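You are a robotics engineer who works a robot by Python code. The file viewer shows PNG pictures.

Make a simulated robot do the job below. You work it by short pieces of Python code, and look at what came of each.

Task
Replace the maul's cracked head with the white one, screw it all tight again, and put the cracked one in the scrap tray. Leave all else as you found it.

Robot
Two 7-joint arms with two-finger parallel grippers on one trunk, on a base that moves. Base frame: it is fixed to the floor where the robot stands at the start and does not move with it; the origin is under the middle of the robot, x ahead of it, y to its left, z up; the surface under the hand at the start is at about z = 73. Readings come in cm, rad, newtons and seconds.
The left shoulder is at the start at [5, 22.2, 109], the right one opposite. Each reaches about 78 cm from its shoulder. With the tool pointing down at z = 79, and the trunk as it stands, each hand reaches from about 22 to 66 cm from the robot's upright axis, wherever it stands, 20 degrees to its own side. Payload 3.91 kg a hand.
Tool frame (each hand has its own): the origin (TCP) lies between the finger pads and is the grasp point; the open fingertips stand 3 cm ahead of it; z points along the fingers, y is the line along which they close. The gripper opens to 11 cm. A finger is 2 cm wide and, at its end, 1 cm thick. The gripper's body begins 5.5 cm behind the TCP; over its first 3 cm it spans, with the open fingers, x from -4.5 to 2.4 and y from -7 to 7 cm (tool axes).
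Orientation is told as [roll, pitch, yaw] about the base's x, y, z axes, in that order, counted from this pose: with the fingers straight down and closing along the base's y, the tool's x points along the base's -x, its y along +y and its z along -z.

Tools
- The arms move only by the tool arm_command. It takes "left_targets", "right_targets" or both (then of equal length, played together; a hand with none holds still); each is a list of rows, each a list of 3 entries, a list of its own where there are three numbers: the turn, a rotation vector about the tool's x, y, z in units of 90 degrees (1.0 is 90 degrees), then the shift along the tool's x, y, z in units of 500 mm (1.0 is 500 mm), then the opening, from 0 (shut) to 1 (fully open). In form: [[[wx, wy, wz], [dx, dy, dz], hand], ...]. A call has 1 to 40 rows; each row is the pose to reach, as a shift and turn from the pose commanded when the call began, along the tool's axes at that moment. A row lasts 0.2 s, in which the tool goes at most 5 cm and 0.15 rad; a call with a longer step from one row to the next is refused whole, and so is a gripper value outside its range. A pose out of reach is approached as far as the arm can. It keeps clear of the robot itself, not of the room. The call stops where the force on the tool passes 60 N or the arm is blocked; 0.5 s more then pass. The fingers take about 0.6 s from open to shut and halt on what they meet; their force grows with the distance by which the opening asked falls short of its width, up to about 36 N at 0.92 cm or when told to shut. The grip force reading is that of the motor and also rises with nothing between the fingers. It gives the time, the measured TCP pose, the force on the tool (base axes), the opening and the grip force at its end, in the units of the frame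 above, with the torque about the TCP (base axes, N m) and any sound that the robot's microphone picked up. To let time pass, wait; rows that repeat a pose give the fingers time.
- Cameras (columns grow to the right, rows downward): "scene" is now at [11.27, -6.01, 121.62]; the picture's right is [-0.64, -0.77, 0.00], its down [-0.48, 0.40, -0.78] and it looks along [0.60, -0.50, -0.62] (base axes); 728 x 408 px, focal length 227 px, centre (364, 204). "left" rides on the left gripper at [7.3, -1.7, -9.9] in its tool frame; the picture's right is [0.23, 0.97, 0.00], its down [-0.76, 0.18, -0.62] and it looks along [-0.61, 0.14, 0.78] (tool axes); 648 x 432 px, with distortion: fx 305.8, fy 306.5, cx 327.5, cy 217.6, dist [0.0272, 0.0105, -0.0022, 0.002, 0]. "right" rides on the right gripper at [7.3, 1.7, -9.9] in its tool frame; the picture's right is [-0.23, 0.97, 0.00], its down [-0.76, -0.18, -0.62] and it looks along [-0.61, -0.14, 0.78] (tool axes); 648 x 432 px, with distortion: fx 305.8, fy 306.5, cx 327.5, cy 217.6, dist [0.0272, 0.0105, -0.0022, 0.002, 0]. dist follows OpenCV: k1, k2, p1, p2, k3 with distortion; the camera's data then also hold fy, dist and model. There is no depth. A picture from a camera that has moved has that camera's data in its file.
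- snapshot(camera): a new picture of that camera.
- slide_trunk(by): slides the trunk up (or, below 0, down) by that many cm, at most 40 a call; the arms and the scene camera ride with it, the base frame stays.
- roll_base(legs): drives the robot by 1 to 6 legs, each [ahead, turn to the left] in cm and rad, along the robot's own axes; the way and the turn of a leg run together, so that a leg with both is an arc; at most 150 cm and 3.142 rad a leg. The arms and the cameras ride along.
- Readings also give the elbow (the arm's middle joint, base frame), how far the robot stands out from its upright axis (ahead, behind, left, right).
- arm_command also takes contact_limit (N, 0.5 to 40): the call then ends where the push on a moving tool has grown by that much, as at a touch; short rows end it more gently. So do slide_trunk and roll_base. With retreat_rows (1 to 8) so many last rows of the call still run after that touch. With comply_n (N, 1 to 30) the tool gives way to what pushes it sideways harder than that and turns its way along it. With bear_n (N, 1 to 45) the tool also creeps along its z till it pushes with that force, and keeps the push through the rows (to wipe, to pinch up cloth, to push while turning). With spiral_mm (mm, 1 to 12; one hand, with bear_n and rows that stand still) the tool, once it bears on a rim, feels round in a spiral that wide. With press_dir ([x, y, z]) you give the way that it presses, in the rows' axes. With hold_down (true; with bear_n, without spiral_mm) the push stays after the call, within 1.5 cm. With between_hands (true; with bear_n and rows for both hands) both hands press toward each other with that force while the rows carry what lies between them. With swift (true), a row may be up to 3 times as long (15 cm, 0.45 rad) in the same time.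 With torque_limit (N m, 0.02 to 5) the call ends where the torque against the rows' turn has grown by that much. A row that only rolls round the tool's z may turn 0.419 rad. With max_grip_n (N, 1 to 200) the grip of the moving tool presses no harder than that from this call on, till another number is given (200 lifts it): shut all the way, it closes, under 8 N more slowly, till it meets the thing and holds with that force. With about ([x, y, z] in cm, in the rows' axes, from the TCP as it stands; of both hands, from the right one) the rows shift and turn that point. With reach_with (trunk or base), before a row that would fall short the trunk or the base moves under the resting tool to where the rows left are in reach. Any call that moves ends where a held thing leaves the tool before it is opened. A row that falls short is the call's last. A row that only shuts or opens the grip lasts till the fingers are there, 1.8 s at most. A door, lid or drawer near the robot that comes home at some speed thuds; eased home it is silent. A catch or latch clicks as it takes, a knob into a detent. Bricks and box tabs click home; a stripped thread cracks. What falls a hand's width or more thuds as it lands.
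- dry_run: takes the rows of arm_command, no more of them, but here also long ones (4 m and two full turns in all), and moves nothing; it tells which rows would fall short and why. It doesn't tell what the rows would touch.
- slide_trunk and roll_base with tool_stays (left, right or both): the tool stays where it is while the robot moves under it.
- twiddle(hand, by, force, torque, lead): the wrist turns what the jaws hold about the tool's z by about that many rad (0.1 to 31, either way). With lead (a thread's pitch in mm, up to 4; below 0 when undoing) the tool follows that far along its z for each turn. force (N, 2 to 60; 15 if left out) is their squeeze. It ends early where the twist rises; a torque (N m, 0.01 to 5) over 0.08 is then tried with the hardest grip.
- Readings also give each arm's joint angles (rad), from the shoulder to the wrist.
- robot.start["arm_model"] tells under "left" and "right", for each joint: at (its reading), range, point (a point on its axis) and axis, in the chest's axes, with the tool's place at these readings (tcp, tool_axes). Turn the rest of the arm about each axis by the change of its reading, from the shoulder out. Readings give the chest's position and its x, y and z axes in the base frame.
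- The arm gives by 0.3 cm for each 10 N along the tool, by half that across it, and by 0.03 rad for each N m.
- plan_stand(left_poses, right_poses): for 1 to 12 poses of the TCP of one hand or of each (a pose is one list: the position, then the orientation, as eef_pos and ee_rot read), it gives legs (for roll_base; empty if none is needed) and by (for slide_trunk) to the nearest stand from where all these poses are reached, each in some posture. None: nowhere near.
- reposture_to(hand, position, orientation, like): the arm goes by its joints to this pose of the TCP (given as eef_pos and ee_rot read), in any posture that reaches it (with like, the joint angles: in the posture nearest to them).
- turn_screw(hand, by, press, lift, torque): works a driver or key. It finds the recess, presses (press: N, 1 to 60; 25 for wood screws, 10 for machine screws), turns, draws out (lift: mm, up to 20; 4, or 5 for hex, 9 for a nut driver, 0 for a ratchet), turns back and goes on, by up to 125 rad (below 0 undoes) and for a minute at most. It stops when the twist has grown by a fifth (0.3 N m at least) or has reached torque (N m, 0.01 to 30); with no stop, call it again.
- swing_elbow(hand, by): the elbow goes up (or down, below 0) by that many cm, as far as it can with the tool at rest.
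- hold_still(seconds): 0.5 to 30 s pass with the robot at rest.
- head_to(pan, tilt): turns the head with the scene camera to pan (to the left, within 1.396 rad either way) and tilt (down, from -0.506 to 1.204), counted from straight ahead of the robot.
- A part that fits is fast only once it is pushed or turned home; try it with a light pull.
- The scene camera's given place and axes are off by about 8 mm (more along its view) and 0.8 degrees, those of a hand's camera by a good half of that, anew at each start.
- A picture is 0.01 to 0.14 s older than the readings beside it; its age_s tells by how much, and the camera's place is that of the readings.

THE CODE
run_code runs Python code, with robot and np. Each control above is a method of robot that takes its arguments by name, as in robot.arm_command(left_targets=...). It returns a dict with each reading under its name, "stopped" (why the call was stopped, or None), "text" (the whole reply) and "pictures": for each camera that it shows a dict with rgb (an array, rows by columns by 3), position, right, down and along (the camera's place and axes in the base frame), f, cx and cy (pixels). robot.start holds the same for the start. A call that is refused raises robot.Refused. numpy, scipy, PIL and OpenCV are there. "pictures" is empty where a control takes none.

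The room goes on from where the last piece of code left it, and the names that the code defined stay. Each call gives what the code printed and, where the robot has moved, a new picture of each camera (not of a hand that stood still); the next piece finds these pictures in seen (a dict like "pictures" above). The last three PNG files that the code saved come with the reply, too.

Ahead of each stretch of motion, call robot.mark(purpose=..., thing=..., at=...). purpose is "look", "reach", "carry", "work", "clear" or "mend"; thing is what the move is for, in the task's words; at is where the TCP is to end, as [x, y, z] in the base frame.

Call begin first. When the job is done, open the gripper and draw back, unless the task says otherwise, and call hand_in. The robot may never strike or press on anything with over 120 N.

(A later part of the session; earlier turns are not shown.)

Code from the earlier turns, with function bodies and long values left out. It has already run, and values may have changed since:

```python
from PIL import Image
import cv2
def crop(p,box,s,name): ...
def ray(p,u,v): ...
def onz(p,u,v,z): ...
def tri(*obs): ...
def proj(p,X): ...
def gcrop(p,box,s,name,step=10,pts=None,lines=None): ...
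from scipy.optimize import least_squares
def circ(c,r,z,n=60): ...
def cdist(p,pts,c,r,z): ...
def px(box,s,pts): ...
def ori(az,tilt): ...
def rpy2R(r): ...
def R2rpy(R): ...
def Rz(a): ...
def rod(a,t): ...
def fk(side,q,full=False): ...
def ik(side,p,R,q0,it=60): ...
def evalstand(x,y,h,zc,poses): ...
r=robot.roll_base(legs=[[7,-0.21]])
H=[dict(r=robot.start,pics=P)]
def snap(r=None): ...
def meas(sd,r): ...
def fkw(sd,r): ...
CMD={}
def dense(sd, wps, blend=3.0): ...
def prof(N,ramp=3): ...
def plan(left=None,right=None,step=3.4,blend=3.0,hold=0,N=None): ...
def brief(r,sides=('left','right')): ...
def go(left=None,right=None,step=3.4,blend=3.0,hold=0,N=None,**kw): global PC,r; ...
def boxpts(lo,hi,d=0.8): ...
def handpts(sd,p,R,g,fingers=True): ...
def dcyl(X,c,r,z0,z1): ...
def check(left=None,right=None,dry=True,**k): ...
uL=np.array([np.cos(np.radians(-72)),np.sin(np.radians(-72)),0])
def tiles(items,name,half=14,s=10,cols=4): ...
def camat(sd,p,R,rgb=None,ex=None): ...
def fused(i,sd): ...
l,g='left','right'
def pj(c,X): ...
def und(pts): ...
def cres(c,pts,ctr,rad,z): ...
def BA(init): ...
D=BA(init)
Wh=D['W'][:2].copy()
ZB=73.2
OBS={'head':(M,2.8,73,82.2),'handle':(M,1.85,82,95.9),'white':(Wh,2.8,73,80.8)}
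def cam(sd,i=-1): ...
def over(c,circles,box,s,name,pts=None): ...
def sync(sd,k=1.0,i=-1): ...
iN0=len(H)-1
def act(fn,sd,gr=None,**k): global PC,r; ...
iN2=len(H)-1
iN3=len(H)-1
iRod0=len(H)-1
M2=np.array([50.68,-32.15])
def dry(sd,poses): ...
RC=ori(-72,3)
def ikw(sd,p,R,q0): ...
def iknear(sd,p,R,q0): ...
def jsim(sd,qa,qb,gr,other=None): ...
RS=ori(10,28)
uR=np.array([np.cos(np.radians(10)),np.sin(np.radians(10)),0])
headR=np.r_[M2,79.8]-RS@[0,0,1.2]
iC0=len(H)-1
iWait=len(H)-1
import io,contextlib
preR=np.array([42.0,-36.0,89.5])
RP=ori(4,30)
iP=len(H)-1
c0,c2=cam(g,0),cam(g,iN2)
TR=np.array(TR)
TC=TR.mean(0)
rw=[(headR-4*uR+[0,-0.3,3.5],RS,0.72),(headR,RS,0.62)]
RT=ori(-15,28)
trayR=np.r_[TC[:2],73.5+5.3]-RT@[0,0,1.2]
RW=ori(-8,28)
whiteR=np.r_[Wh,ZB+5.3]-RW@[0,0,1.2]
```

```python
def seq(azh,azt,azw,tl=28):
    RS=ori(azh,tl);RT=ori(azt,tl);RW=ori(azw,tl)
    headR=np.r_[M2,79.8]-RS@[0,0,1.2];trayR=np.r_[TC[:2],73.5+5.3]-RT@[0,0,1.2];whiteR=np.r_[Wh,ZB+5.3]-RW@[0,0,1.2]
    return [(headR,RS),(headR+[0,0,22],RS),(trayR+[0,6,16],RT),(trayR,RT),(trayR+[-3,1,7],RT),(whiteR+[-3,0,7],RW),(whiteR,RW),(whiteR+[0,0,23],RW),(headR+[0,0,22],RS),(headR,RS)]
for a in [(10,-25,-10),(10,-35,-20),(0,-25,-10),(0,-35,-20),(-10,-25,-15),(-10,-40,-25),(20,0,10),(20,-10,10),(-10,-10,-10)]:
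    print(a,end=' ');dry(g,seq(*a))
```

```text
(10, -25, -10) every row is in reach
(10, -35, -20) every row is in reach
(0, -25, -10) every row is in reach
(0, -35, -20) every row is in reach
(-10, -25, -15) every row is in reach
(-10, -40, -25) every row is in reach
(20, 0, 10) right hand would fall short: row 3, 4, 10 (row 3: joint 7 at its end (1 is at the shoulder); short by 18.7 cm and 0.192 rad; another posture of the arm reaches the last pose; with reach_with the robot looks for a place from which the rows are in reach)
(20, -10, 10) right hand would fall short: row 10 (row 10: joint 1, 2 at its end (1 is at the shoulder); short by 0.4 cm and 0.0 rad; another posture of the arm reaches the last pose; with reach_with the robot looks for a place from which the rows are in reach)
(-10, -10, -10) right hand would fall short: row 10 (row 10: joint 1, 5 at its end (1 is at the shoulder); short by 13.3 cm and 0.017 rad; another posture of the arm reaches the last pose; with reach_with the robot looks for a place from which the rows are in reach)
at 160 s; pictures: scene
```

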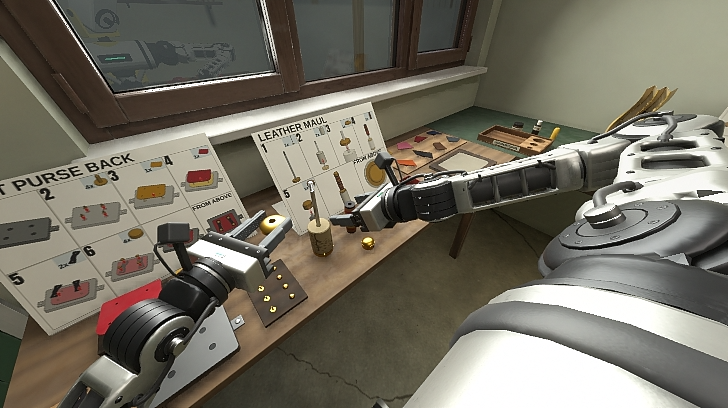

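```python
sq=seq(5,-28,-15);dry(g,sq)
(headR,RS),(trayR,RT),(whiteR,RW)=sq[0],sq[3],sq[6];uR=np.array([np.cos(np.radians(5)),np.sin(np.radians(5)),0])
rw=[(headR-4*uR+[0,0,3.5],RS,0.72),(headR,RS,0.62)]
check(right=rw,step=2.2,blend=2,dry=False)
go(right=rw,step=2.2,blend=2);iK0=len(H)-1
over(cam(g),[(M2,*D['c_'+k]) for k in ('headch','headbot','foot')],(210,30,430,300),4,'a.png')
```

```text
every row is in reach
8 rows {'hands': (7.26, 4), 'right-bench': (4.87, 7), 'right-head': (0.61, 7), 'right-white': (10.26, 0), 'right-nut': (3.54, 7), 'right-rod': (3.05, 7), 'right-handle': (2.91, 2), 'right-sheet': (8.55, 7)}
t 161.5 stopped: None trunk [-33.3, 15.0]
left pos [ 47.75 -19.15  93.28] cmd [ 47.93 -19.08  93.29] fk [ 47.87 -19.12  93.22] dR [ 0.005 -0.002  0.001] 
   F [-0.4, 0.0, -2.5] T [0.03, 0.02, 0.01] w 4.65 grip 36.1 q [0.489, 0.309, -0.874, 1.951, -2.525, 0.469, 0.002] elbow [32.11, 24.3, 84.05]
right pos [ 49.63 -32.18  80.3 ] cmd [ 49.62 -32.24  80.36] fk [ 49.65 -32.26  80.33] dR [-0.004  0.007 -0.001] 
   F [-0.9, 0.3, 0.1] T [0.02, -0.03, -0.04] w 6.91 grip 0.0 q [0.599, 1.094, -1.155, 2.04, -0.054, -0.639, -1.878] elbow [11.13, -50.33, 97.29]
  >> right joints allow a turn about the tool's z of: [4.538, -2.094]
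at 161 s; pictures: scene, right, a.png
```

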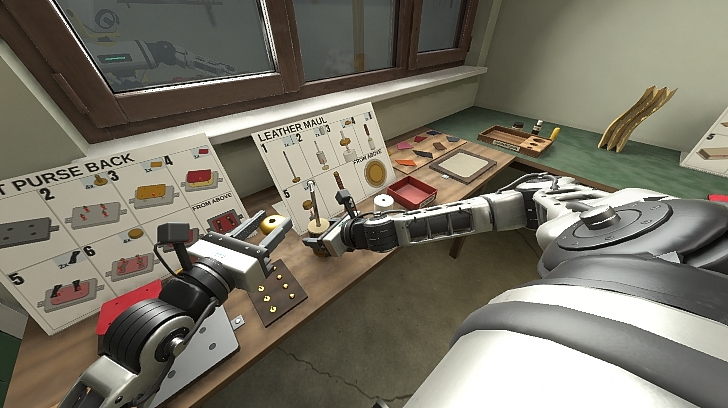

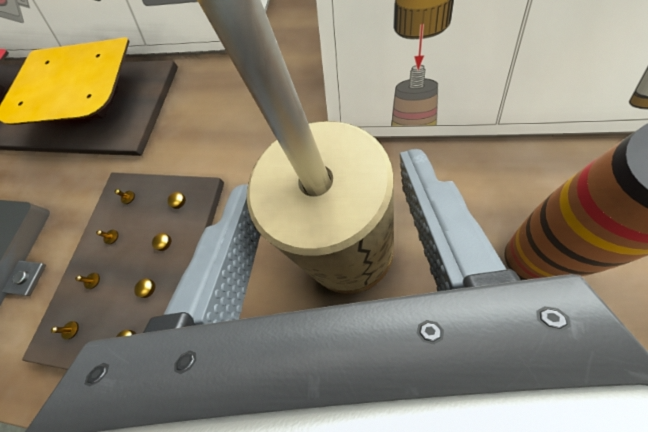

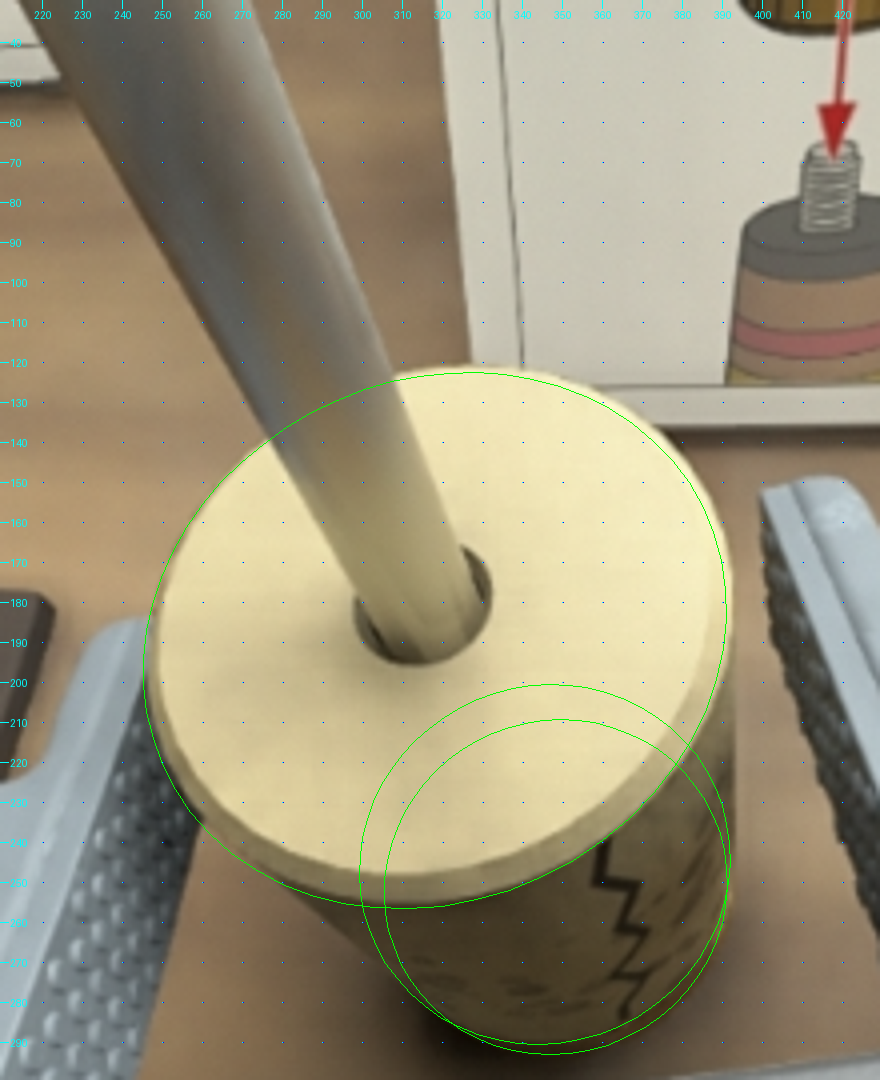

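```python
headR=headR+[0,-0.04,0]
go(right=[(headR,None,0.54),(None,None,0.38)],N=3,blend=0);iK1=len(H)-1
robot.mark(purpose='carry',thing="cracked head",at=trayR.round(1).tolist())
dry(g,[(headR+[0,0,21.3],RS)])
gcrop(PC[g],(210,30,430,300),4,'a.png')
```

```text
t 162.6 stopped: None trunk [-33.3, 15.0]
left pos [ 47.76 -19.14  93.28] cmd [ 47.93 -19.08  93.29] fk [ 47.89 -19.12  93.26] dR [ 0.005 -0.002  0.004] 
   F [-0.6, 0.0, -2.5] T [0.02, 0.0, 0.02] w 4.65 grip 36.2 q [0.49, 0.309, -0.874, 1.951, -2.525, 0.469, 0.002] elbow [32.11, 24.3, 84.05]
right pos [ 49.58 -32.2   80.45] cmd [ 49.62 -32.28  80.36] fk [ 49.67 -32.27  80.45] dR [-0.003  0.005 -0.001] 
   F [0.2, 0.9, 0.8] T [0.03, 0.01, 0.03] w 5.52 grip 35.8 q [0.602, 1.096, -1.155, 2.042, -0.049, -0.639, -1.88] elbow [11.02, -50.37, 97.3]
  >> right joints allow a turn about the tool's z of: [4.538, -2.094]
every row is in reach
at 163 s; pictures: scene, right, a.png
```

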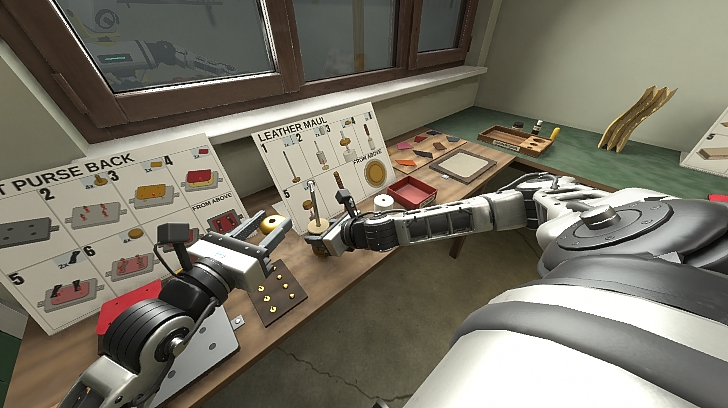

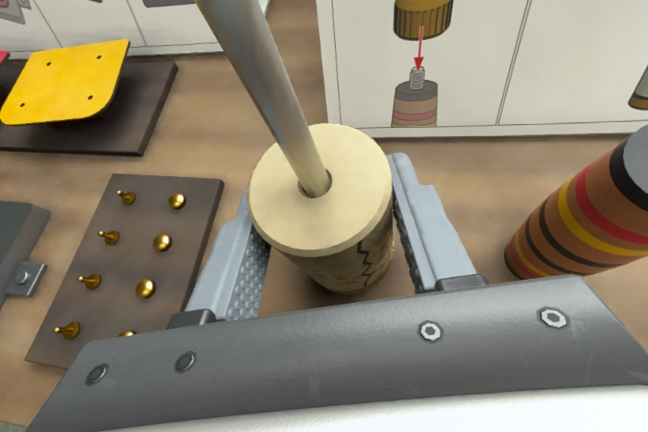

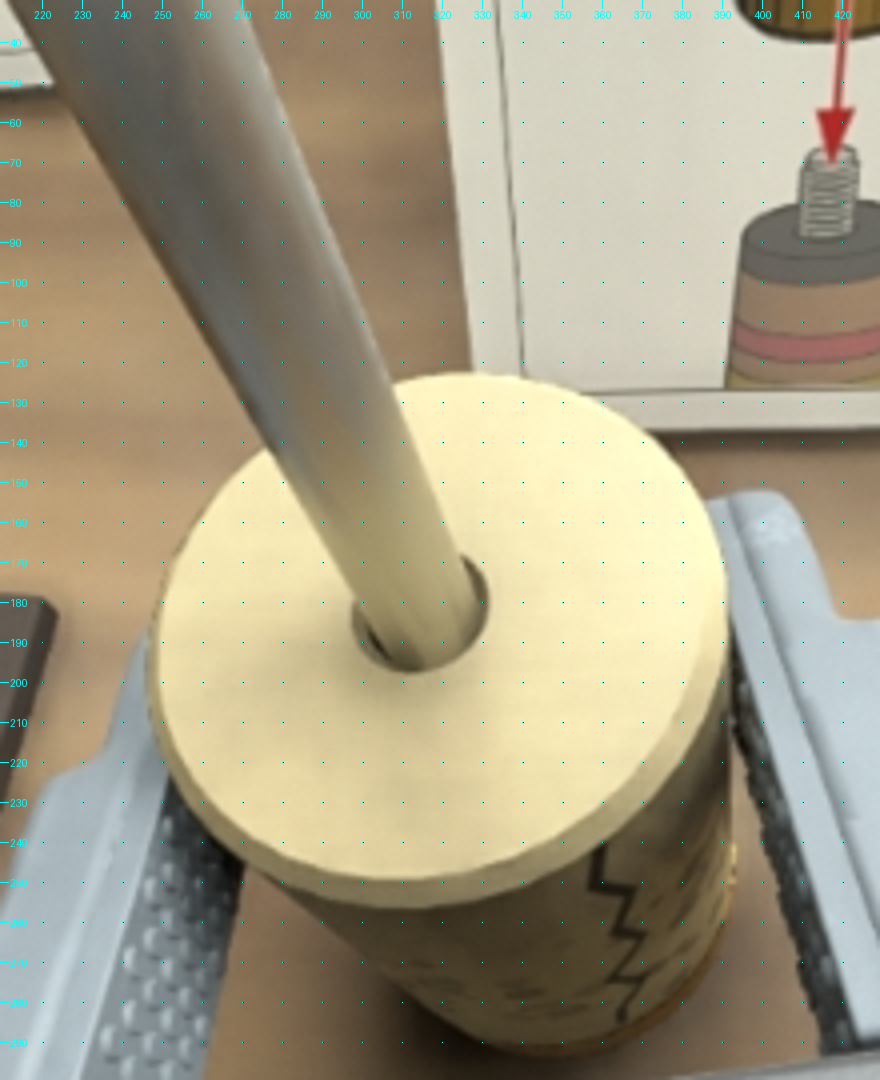

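```python
headUp=headR+[0,0,21.3]
check(right=[(headUp,RS,0.38)],dry=False)
go(right=[(headUp,RS,0.38)],N=24,contact_limit=8);iK2=len(H)-1
gcrop(PC[l],(290,0,450,180),6,'a.png');gcrop(PC['scene'],(270,120,370,270),7,'b.png')
```

```text
9 rows {'hands': (3.96, 3), 'right-bench': (5.89, 0), 'right-head': (-0.75, 0), 'right-white': (10.22, 0), 'right-nut': (4.54, 0), 'right-rod': (1.55, 0), 'right-handle': (3.85, 0), 'right-sheet': (9.3, 0)}
t 171.6 stopped: None trunk [-33.3, 15.0]
left pos [ 47.77 -19.14  93.27] cmd [ 47.93 -19.08  93.29] fk [ 47.9  -19.12  93.25] dR [ 0.005 -0.002  0.005] 
   F [-0.2, 0.0, -2.6] T [0.04, 0.06, -0.01] w 4.65 grip 36.1 q [0.49, 0.309, -0.874, 1.951, -2.525, 0.469, 0.002] elbow [32.11, 24.3, 84.05]
right pos [ 49.71 -32.13 101.72] cmd [ 49.62 -32.28 101.66] fk [ 49.7  -32.15 101.56] dR [-0.003  0.007  0.001] 
   F [-1.0, 0.5, -1.8] T [0.02, 0.01, -0.05] w 5.52 grip 35.0 q [1.134, 1.225, -1.021, 2.29, 0.777, -0.986, -2.25] elbow [12.27, -52.62, 104.99]
  >> right joints allow a turn about the tool's z of: [6.283, -0.873]
at 172 s; pictures: scene, right, a.png, b.png
```

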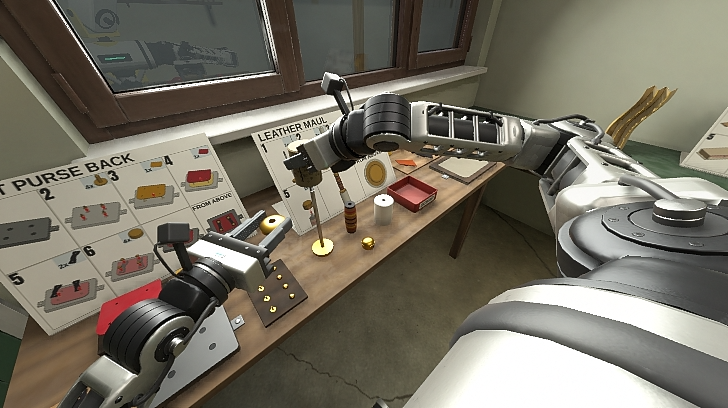

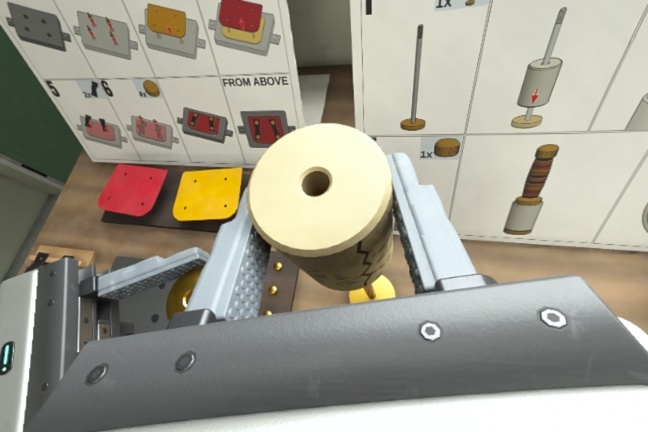

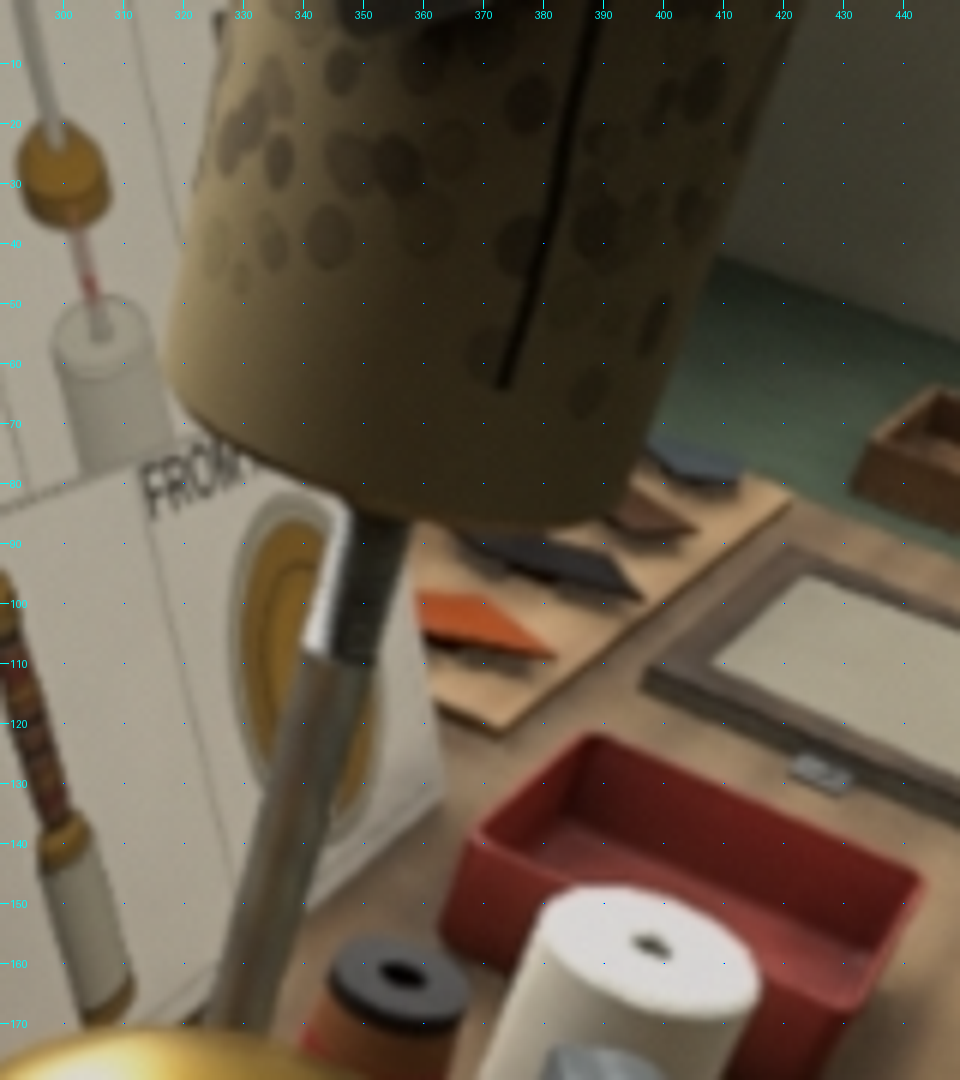

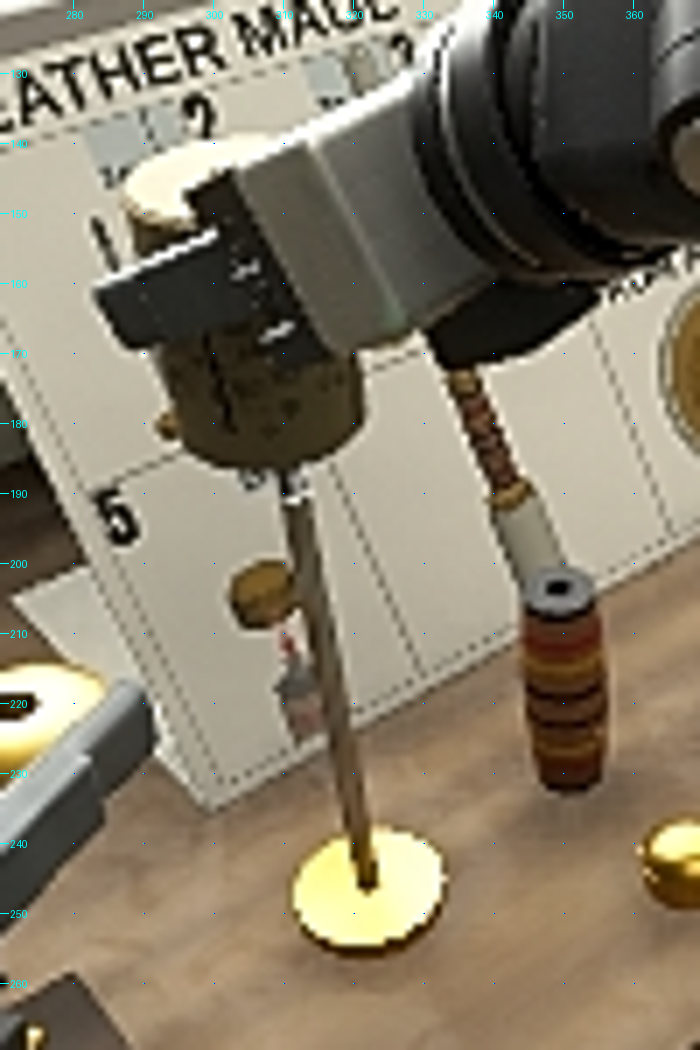

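```python
cw=cam(l,iWait);c=cam(l)
over(cw,[(M2,0.5,94.8),(M2,0.5,92.6)],(320,60,390,130),8,'a.png')
b=((290,0),6);pts=px(*b,[(172,385),(200,422),(260,461),(340,497),(430,519),(520,527),(590,518)])
s=least_squares(lambda x:np.r_[cres(c,pts,x[:2],2.72,x[2]),(x[:2]-M2)@uL[:2]/0.05],[*M2,95.7]);print(s.x.round(2),s.fun.round(1))
OBS['head']=(M2,2.8,73,74.5);OBS['rod']=(M2,0.5,73,94.9)
rw=[(headUp+[0,0,0.8],RS,0.38),(headUp+[-1,-7,0.8],ori(0,28),0.38),(trayR+[0,4,16],RT,0.38),(trayR+[0,0,7],RT,0.38),(trayR+[0,0,0.8],RT,0.38)]
check(right=rw,blend=0.8)
```

```text
[ 50.76 -32.13  95.43] [-0.7 -0.   0.3  0.7  0.3 -0.4 -0.7  0.1]
17 rows {'hands': (9.21, 0), 'right-bench': (4.67, 16), 'right-head': (25.03, 4), 'right-white': (5.48, 16), 'right-nut': (16.08, 16), 'right-rod': (5.27, 1), 'right-handle': (14.03, 6), 'right-sheet': (9.9, 16)}
every row is in reach
at 172 s; pictures: scene, a.png
```

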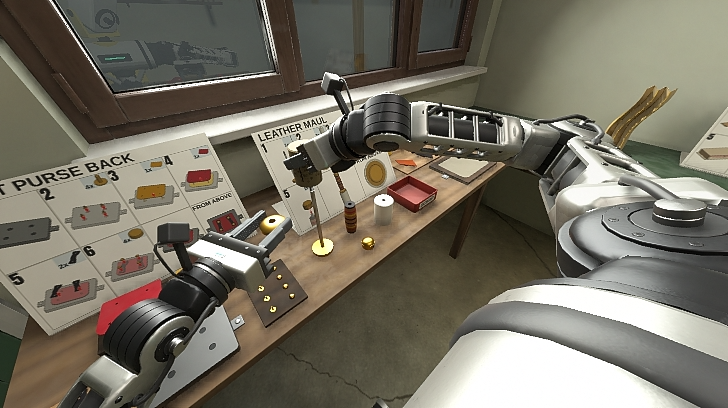

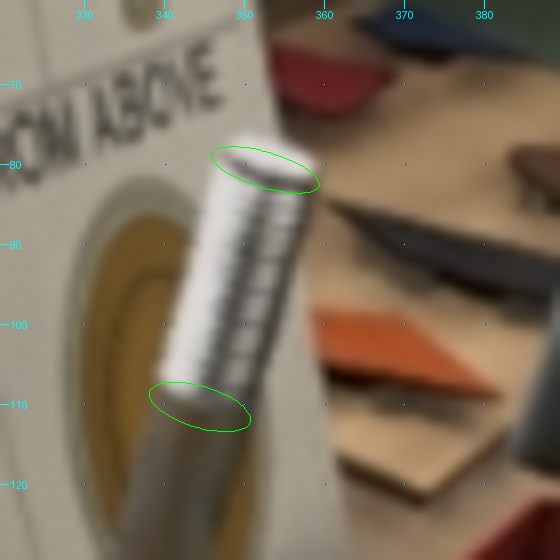

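```python
rw=[(headUp+[0,0,1.6],RS,0.38),(headUp+[-1,-7,1.2],ori(0,28),0.38),(trayR+[0,4,16],RT,0.38),(trayR+[0,0,7],RT,0.38),(trayR+[0,0,1.0],RT,0.38)]
go(right=rw,blend=1.2)
go(right=[(trayR+[0,0,-0.6],RT,0.38)],N=7,contact_limit=3.5);iT=len(H)-1
gcrop(PC[l],(350,90,480,200),7,'a.png')
```

```text
t 175.9 stopped: None trunk [-33.3, 15.0]
left pos [ 47.77 -19.15  93.27] cmd [ 47.93 -19.08  93.29] fk [ 47.9  -19.12  93.24] dR [ 0.004 -0.002  0.006] 
   F [-0.2, 0.6, -2.1] T [0.02, 0.0, -0.03] w 4.65 grip 35.7 q [0.49, 0.309, -0.874, 1.951, -2.525, 0.469, 0.002] elbow [32.11, 24.3, 84.05]
right pos [ 42.48 -66.85  80.48] cmd [ 42.36 -66.86  80.36] fk [ 42.51 -66.66  80.34] dR [-0.001 -0.001  0.   ] 
   F [0.7, 0.3, -1.8] T [0.0, 0.04, 0.0] w 5.52 grip 35.4 q [0.712, 1.464, -1.306, 1.51, -0.318, -0.295, -1.141] elbow [4.56, -52.86, 105.57]
  >> right joints allow a turn about the tool's z of: [6.283, -2.094]
t 177.7 stopped: stopped in row 6 (right hand): the force on the tool changed by as much as was asked; the commanded pose now lies on the row's line, as far along as the tool got trunk [-33.3, 15.0]
left pos [ 47.76 -19.14  93.27] cmd [ 47.93 -19.08  93.29] fk [ 47.87 -19.1   93.22] dR [ 0.005 -0.002  0.002] 
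   F [-0.3, -1.2, -1.0] T [0.03, 0.03, -0.04] w 4.65 grip 35.6 q [0.489, 0.309, -0.874, 1.951, -2.525, 0.469, 0.002] elbow [32.11, 24.3, 84.05]
right pos [ 42.49 -67.01  79.57] cmd [ 42.49 -67.01  79.57] fk [ 42.49 -66.94  79.58] dR [0. 0. 0.] 
   F [-0.1, -0.2, 0.5] T [0.03, -0.01, -0.04] w 5.52 grip 35.2 q [0.686, 1.445, -1.292, 1.48, -0.38, -0.29, -1.082] elbow [4.92, -53.12, 105.16]
  >> right joints allow a turn about the tool's z of: [6.283, -2.094]
  >> stopped in row 6 (right hand): the force on the tool changed by as much as was asked; the commanded pose now lies on the row's line, as far along as the tool got
at 178 s; pictures: scene, right, a.png
```

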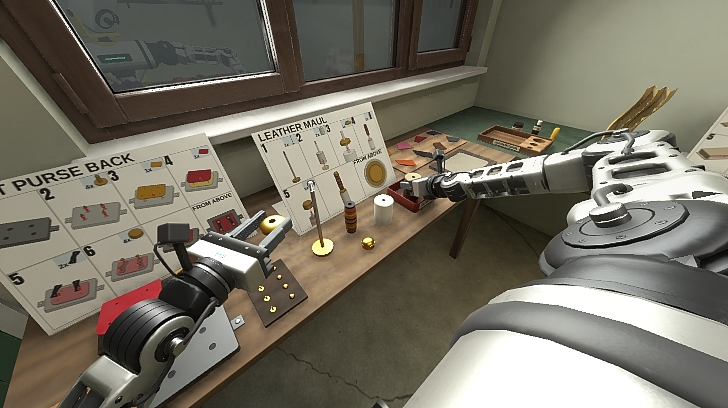

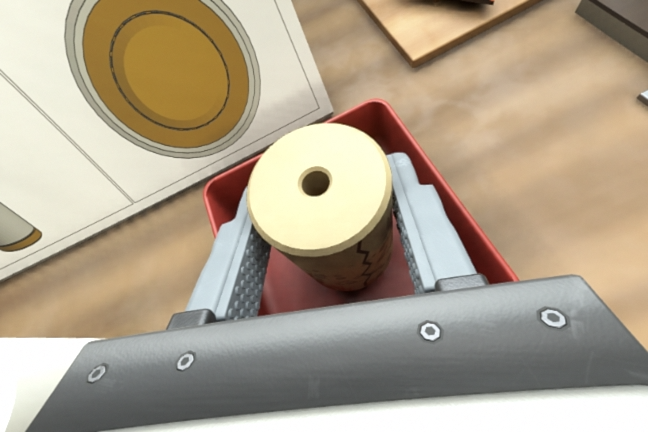

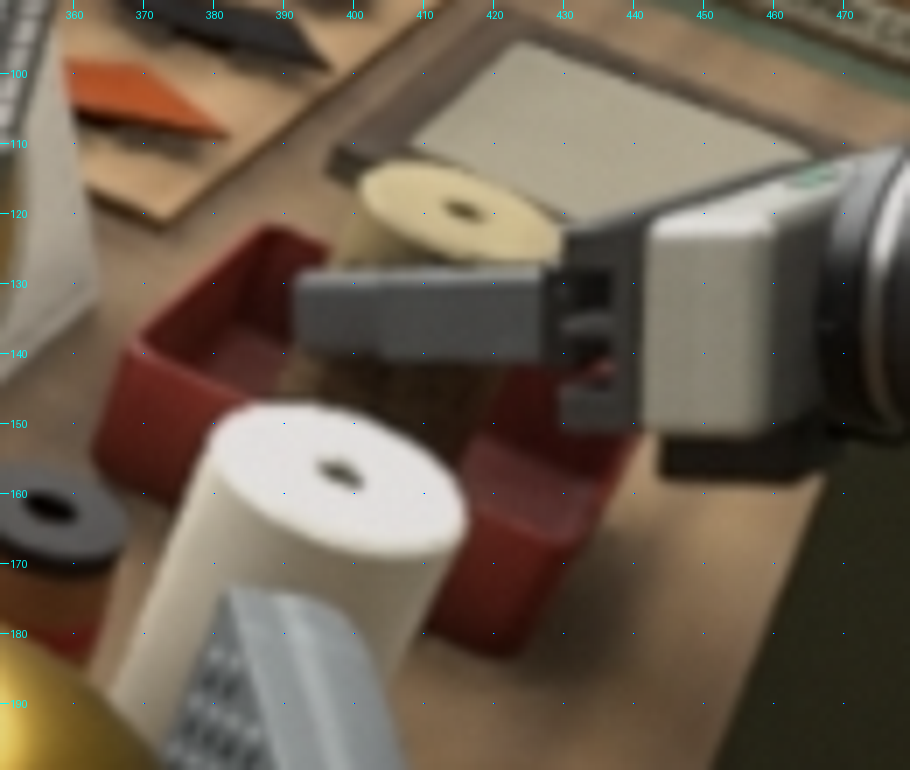

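```python
def blob(c,u,v,h=14,dark=True):
    u=int(u);v=int(v);im=c['rgb'][v-h:v+h+1,u-h:u+h+1].astype(float).mean(2)
    lo=np.percentile(im[h-2:h+3,h-2:h+3],50);hi=np.percentile(im,75);m=(im<(lo+2*hi)/3).astype(np.uint8)
    n,lab=cv2.connectedComponents(m);ys,xs=np.nonzero(lab==lab[h,h]);return u-h+xs.mean(),v-h+ys.mean()
ob=[]
for sd,i in [(g,0),(g,1),(g,2),(g,iN0),(g,iN2),(g,iN3),(g,iC0),(l,iC0),(g,iP),(l,iT),(g,iRod0)]:
    c=cam(sd,i);u,v=pj(c,D['W'])[0];ob.append((c,*blob(c,u+.5,v+.5,14 if sd==g else 7)))
X,e=tri(*ob);print(X,e);Wh=X[:2]
sync(g);OBS['old']=(CMD[g][0][:2]+(RT@[0,0,1.2])[:2],2.8,73,81.4);OBS['white']=(Wh,2.8,73,81)
whiteR=np.r_[Wh,0]-RW@[0,0,1.2];whiteR[2]=79.2
uW=np.r_[RW[:2,2]/np.linalg.norm(RW[:2,2]),0];uT=np.r_[RT[:2,2]/np.linalg.norm(RT[:2,2]),0]
robot.mark(purpose='clear',thing="cracked head",at=(trayR-4*uT+[0,0,6.5]).round(1).tolist())
go(right=[(None,None,0.7)],N=2)
p0=CMD[g][0]
rw=[(p0-3.5*uT+[0,0,6.5],RT,0.72),(whiteR-3.5*uW+[0,0,6.5],RW,0.72),(whiteR,RW,0.62)]
check(right=rw,blend=2,step=2.8)
```

```text
[ 44.49 -51.79  80.89] [0.03, 0.05, 0.02, 0.04, 0.04, 0.08, 0.02, 0.11, 0.06, 0.05, 0.08]
t 178.7 stopped: None trunk [-33.3, 15.0]
left pos [ 47.76 -19.14  93.28] cmd [ 47.93 -19.08  93.29] fk [ 47.89 -19.12  93.26] dR [ 0.003 -0.003  0.002] 
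   F [-0.5, -0.2, -3.1] T [0.02, 0.01, -0.01] w 4.65 grip 36.0 q [0.49, 0.309, -0.874, 1.951, -2.525, 0.469, 0.002] elbow [32.11, 24.3, 84.05]
right pos [ 42.49 -66.79  79.56] cmd [ 42.48 -66.98  79.62] fk [ 42.43 -66.86  79.56] dR [-0.001 -0.001  0.   ] 
   F [0.5, -0.3, -0.3] T [0.04, 0.02, 0.02] w 7.71 grip 0.0 q [0.684, 1.447, -1.292, 1.485, -0.38, -0.293, -1.082] elbow [4.81, -53.02, 105.24]
  >> right joints allow a turn about the tool's z of: [6.283, -2.094]
13 rows {'hands': (22.9, 9), 'right-bench': (3.71, 12), 'right-head': (13.36, 12), 'right-white': (0.61, 12), 'right-nut': (3.78, 12), 'right-rod': (15.03, 10), 'right-handle': (4.02, 12), 'right-old': (1.06, 0), 'right-sheet': (9.75, 0)}
every row is in reach
at 179 s; pictures: scene, right
```

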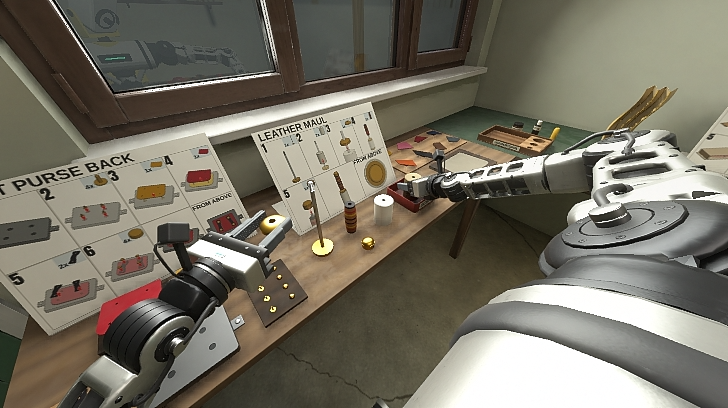

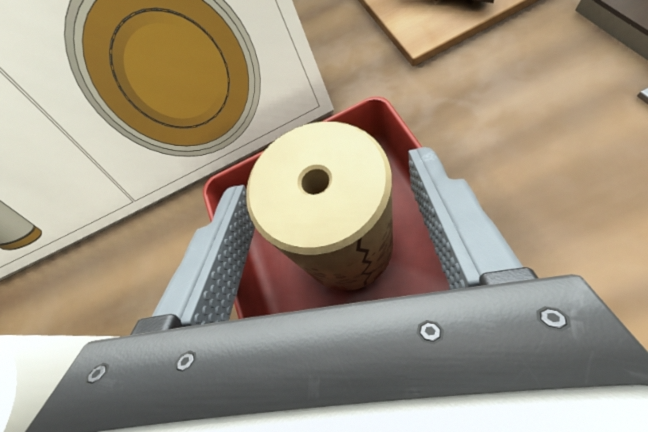

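```python
robot.mark(purpose='reach',thing="white head",at=whiteR.round(1).tolist())
go(right=rw,blend=2,step=2.6);iW0=len(H)-1
def side(a,b,box,s,name):
    gcrop(a,box,s,'/tmp/1.jpg');gcrop(b,box,s,'/tmp/2.jpg');A,B=Image.open('/tmp/1.jpg'),Image.open('/tmp/2.jpg')
    im=Image.new('RGB',(A.width*2,A.height));im.paste(A,(0,0));im.paste(B,(A.width,0));im.save(name)
side(H[iK2]['pics'][g],PC[g],(235,110,405,305),4,'a.png')
```

```text
t 181.8 stopped: None trunk [-33.3, 15.0]
left pos [ 47.75 -19.15  93.28] cmd [ 47.93 -19.08  93.29] fk [ 47.87 -19.12  93.22] dR [ 0.002 -0.003  0.002] 
   F [0.3, -0.2, -1.3] T [0.04, 0.04, 0.01] w 4.65 grip 36.3 q [0.489, 0.309, -0.874, 1.951, -2.525, 0.469, 0.002] elbow [32.11, 24.3, 84.05]
right pos [ 43.42 -51.28  78.99] cmd [ 43.47 -51.52  79.2 ] fk [ 43.42 -51.34  79.17] dR [-0.005  0.002  0.005] 
   F [-0.4, 1.3, 0.2] T [-0.01, 0.02, -0.01] w 6.93 grip 0.1 q [0.614, 1.449, -1.297, 1.899, -0.401, -0.517, -1.227] elbow [4.45, -53.05, 104.76]
  >> right joints allow a turn about the tool's z of: [6.283, -1.92]
at 182 s; pictures: scene, right, a.png
```

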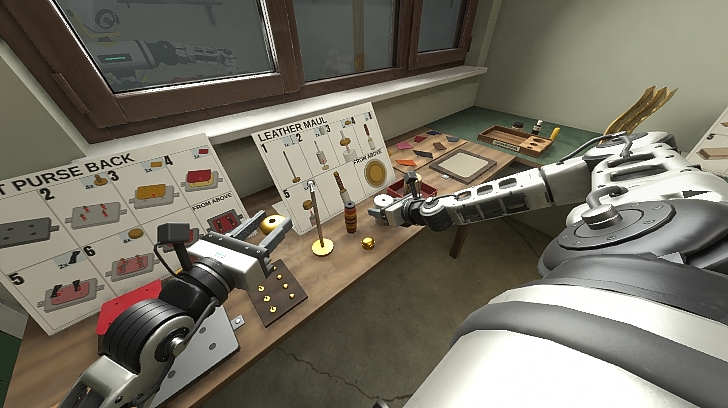

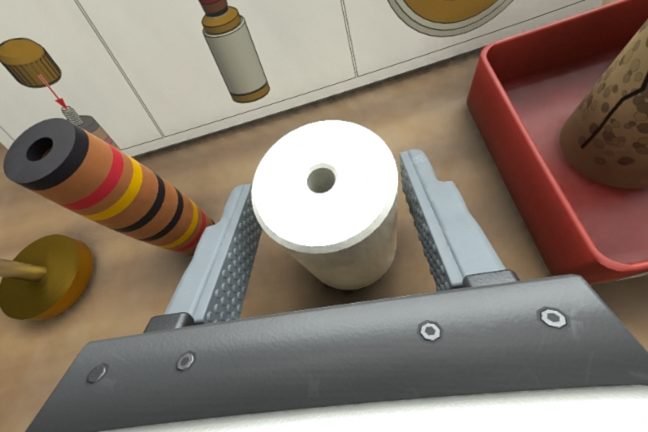

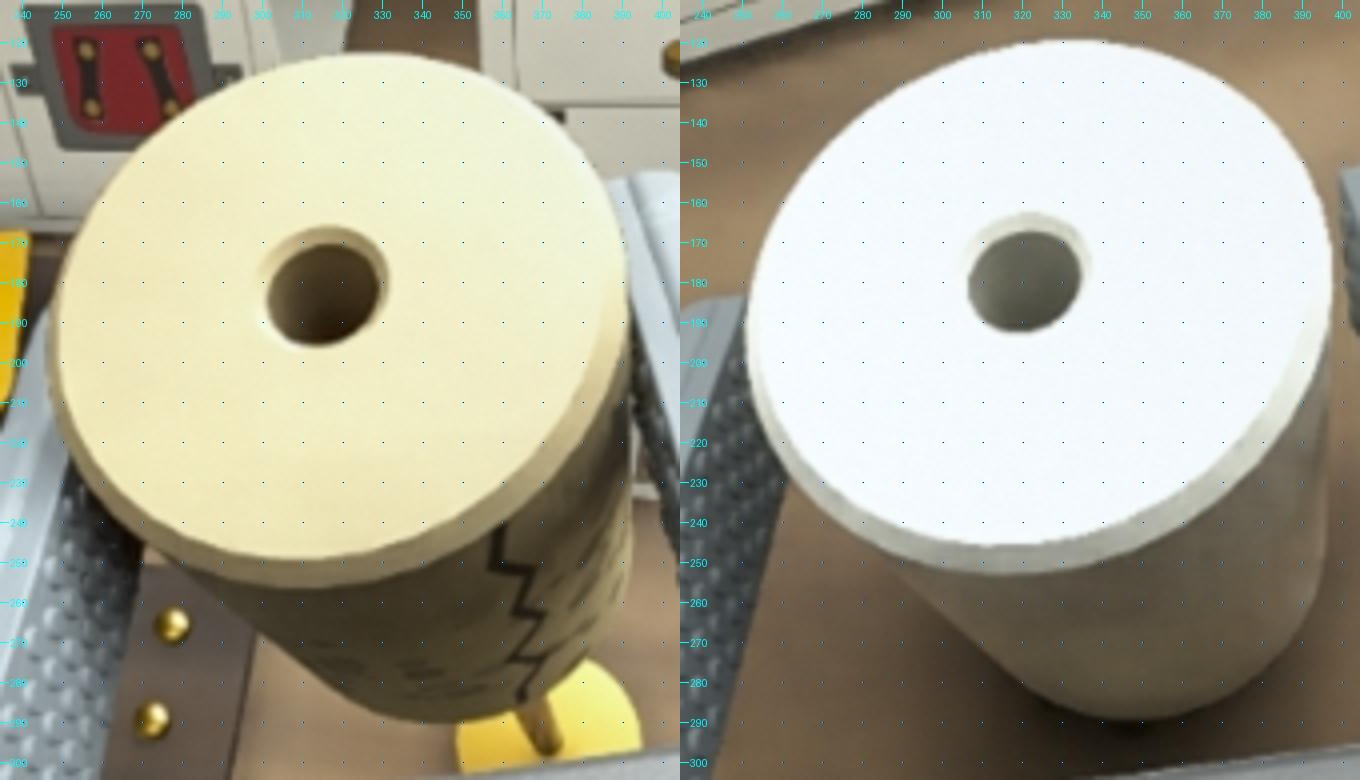

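```python
whiteR=whiteR+0.2*RW[:,1]+0.05*uW
go(right=[(whiteR,None,0.55),(None,None,0.38)],N=4,blend=0);iW1=len(H)-1
side(H[iK2]['pics'][g],PC[g],(235,110,405,305),4,'a.png')
OBS.pop('white')
hov=headUp+[0,0,0.5]
rw=[(whiteR+[0,0,8],RW,0.38),(whiteR+[1,3,21],ori(-10,28),0.38),(hov+[-1.5,-7,1.5],ori(2,28),0.38),(hov,RS,0.38)]
check(right=rw,blend=3,step=3)
```

```text
t 183.5 stopped: None trunk [-33.3, 15.0]
left pos [ 47.75 -19.13  93.29] cmd [ 47.93 -19.08  93.29] fk [ 47.88 -19.11  93.27] dR [ 0.004 -0.002  0.002] 
   F [0.4, -0.3, -1.0] T [0.04, 0.07, -0.02] w 4.65 grip 35.8 q [0.49, 0.309, -0.874, 1.951, -2.525, 0.469, 0.002] elbow [32.11, 24.3, 84.05]
right pos [ 43.31 -51.46  79.25] cmd [ 43.46 -51.72  79.2 ] fk [ 43.37 -51.52  79.19] dR [-0.004  0.004  0.008] 
   F [-0.4, 0.6, 2.1] T [0.02, 0.03, -0.03] w 5.46 grip 36.0 q [0.614, 1.452, -1.297, 1.894, -0.405, -0.508, -1.222] elbow [4.26, -52.84, 104.89]
  >> right joints allow a turn about the tool's z of: [6.283, -1.92]
16 rows {'hands': (8.87, 15), 'right-bench': (4.65, 0), 'right-head': (15.05, 0), 'right-nut': (4.51, 0), 'right-rod': (5.25, 14), 'right-handle': (5.41, 0), 'right-old': (9.15, 0), 'right-sheet': (11.64, 0)}
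every row is in reach
at 184 s; pictures: scene, right, a.png
```

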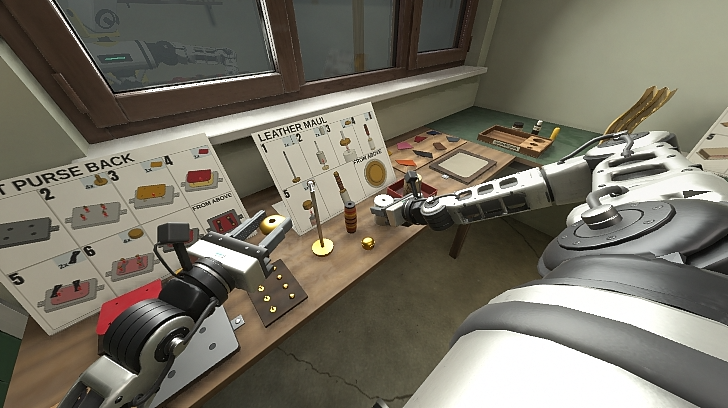

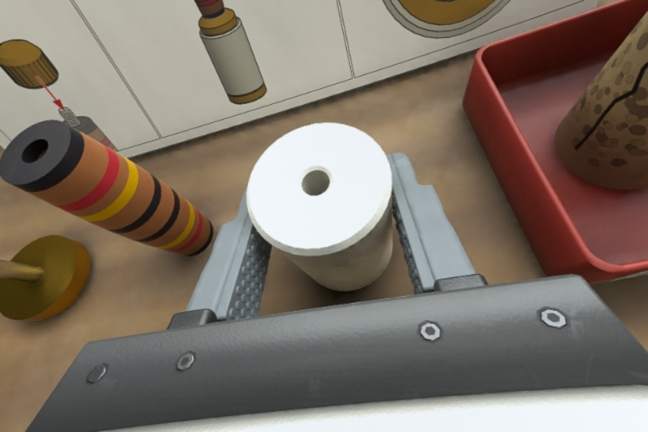

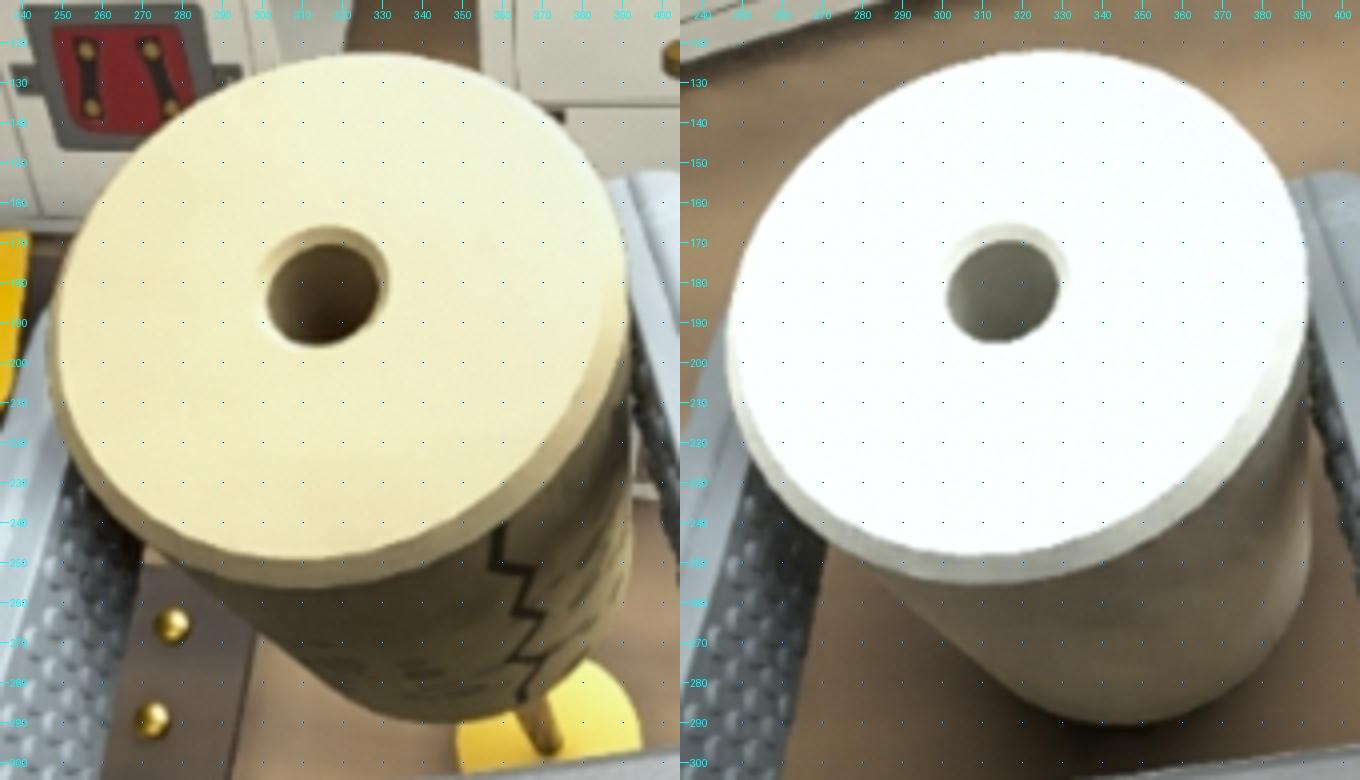

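```python
robot.mark(purpose='carry',thing="white head",at=headR.round(1).tolist())
go(right=rw,blend=3,step=3);iW2=len(H)-1
side(H[iK2]['pics'][l],PC[l],(305,20,425,170),6,'a.png')
side(H[iK2]['pics'][g],PC[g],(300,230,410,310),6,'b.png')
side(H[iK2]['pics']['scene'],PC['scene'],(280,150,345,260),9,'c.png')
dry(g,[(headR,RS)])
```

```text
t 187.1 stopped: None trunk [-33.3, 15.0]
left pos [ 47.76 -19.15  93.27] cmd [ 47.93 -19.08  93.29] fk [ 47.9  -19.13  93.23] dR [ 0.004 -0.002  0.001] 
   F [-0.4, 0.8, -1.9] T [0.05, 0.01, 0.01] w 4.65 grip 36.5 q [0.49, 0.309, -0.874, 1.951, -2.525, 0.469, 0.002] elbow [32.11, 24.3, 84.05]
right pos [ 49.51 -31.89 101.95] cmd [ 49.62 -32.28 102.16] fk [ 49.62 -31.97 101.96] dR [-0.002 -0.     0.004] 
   F [0.2, 0.2, -2.4] T [-0.01, -0.02, -0.01] w 5.46 grip 36.2 q [1.002, 1.189, -0.859, 2.297, 0.778, -1.031, -2.3] elbow [12.22, -52.23, 103.55]
  >> right joints allow a turn about the tool's z of: [6.283, -0.698]
every row is in reach
at 187 s; pictures: scene, right, a.png, b.png, c.png
```

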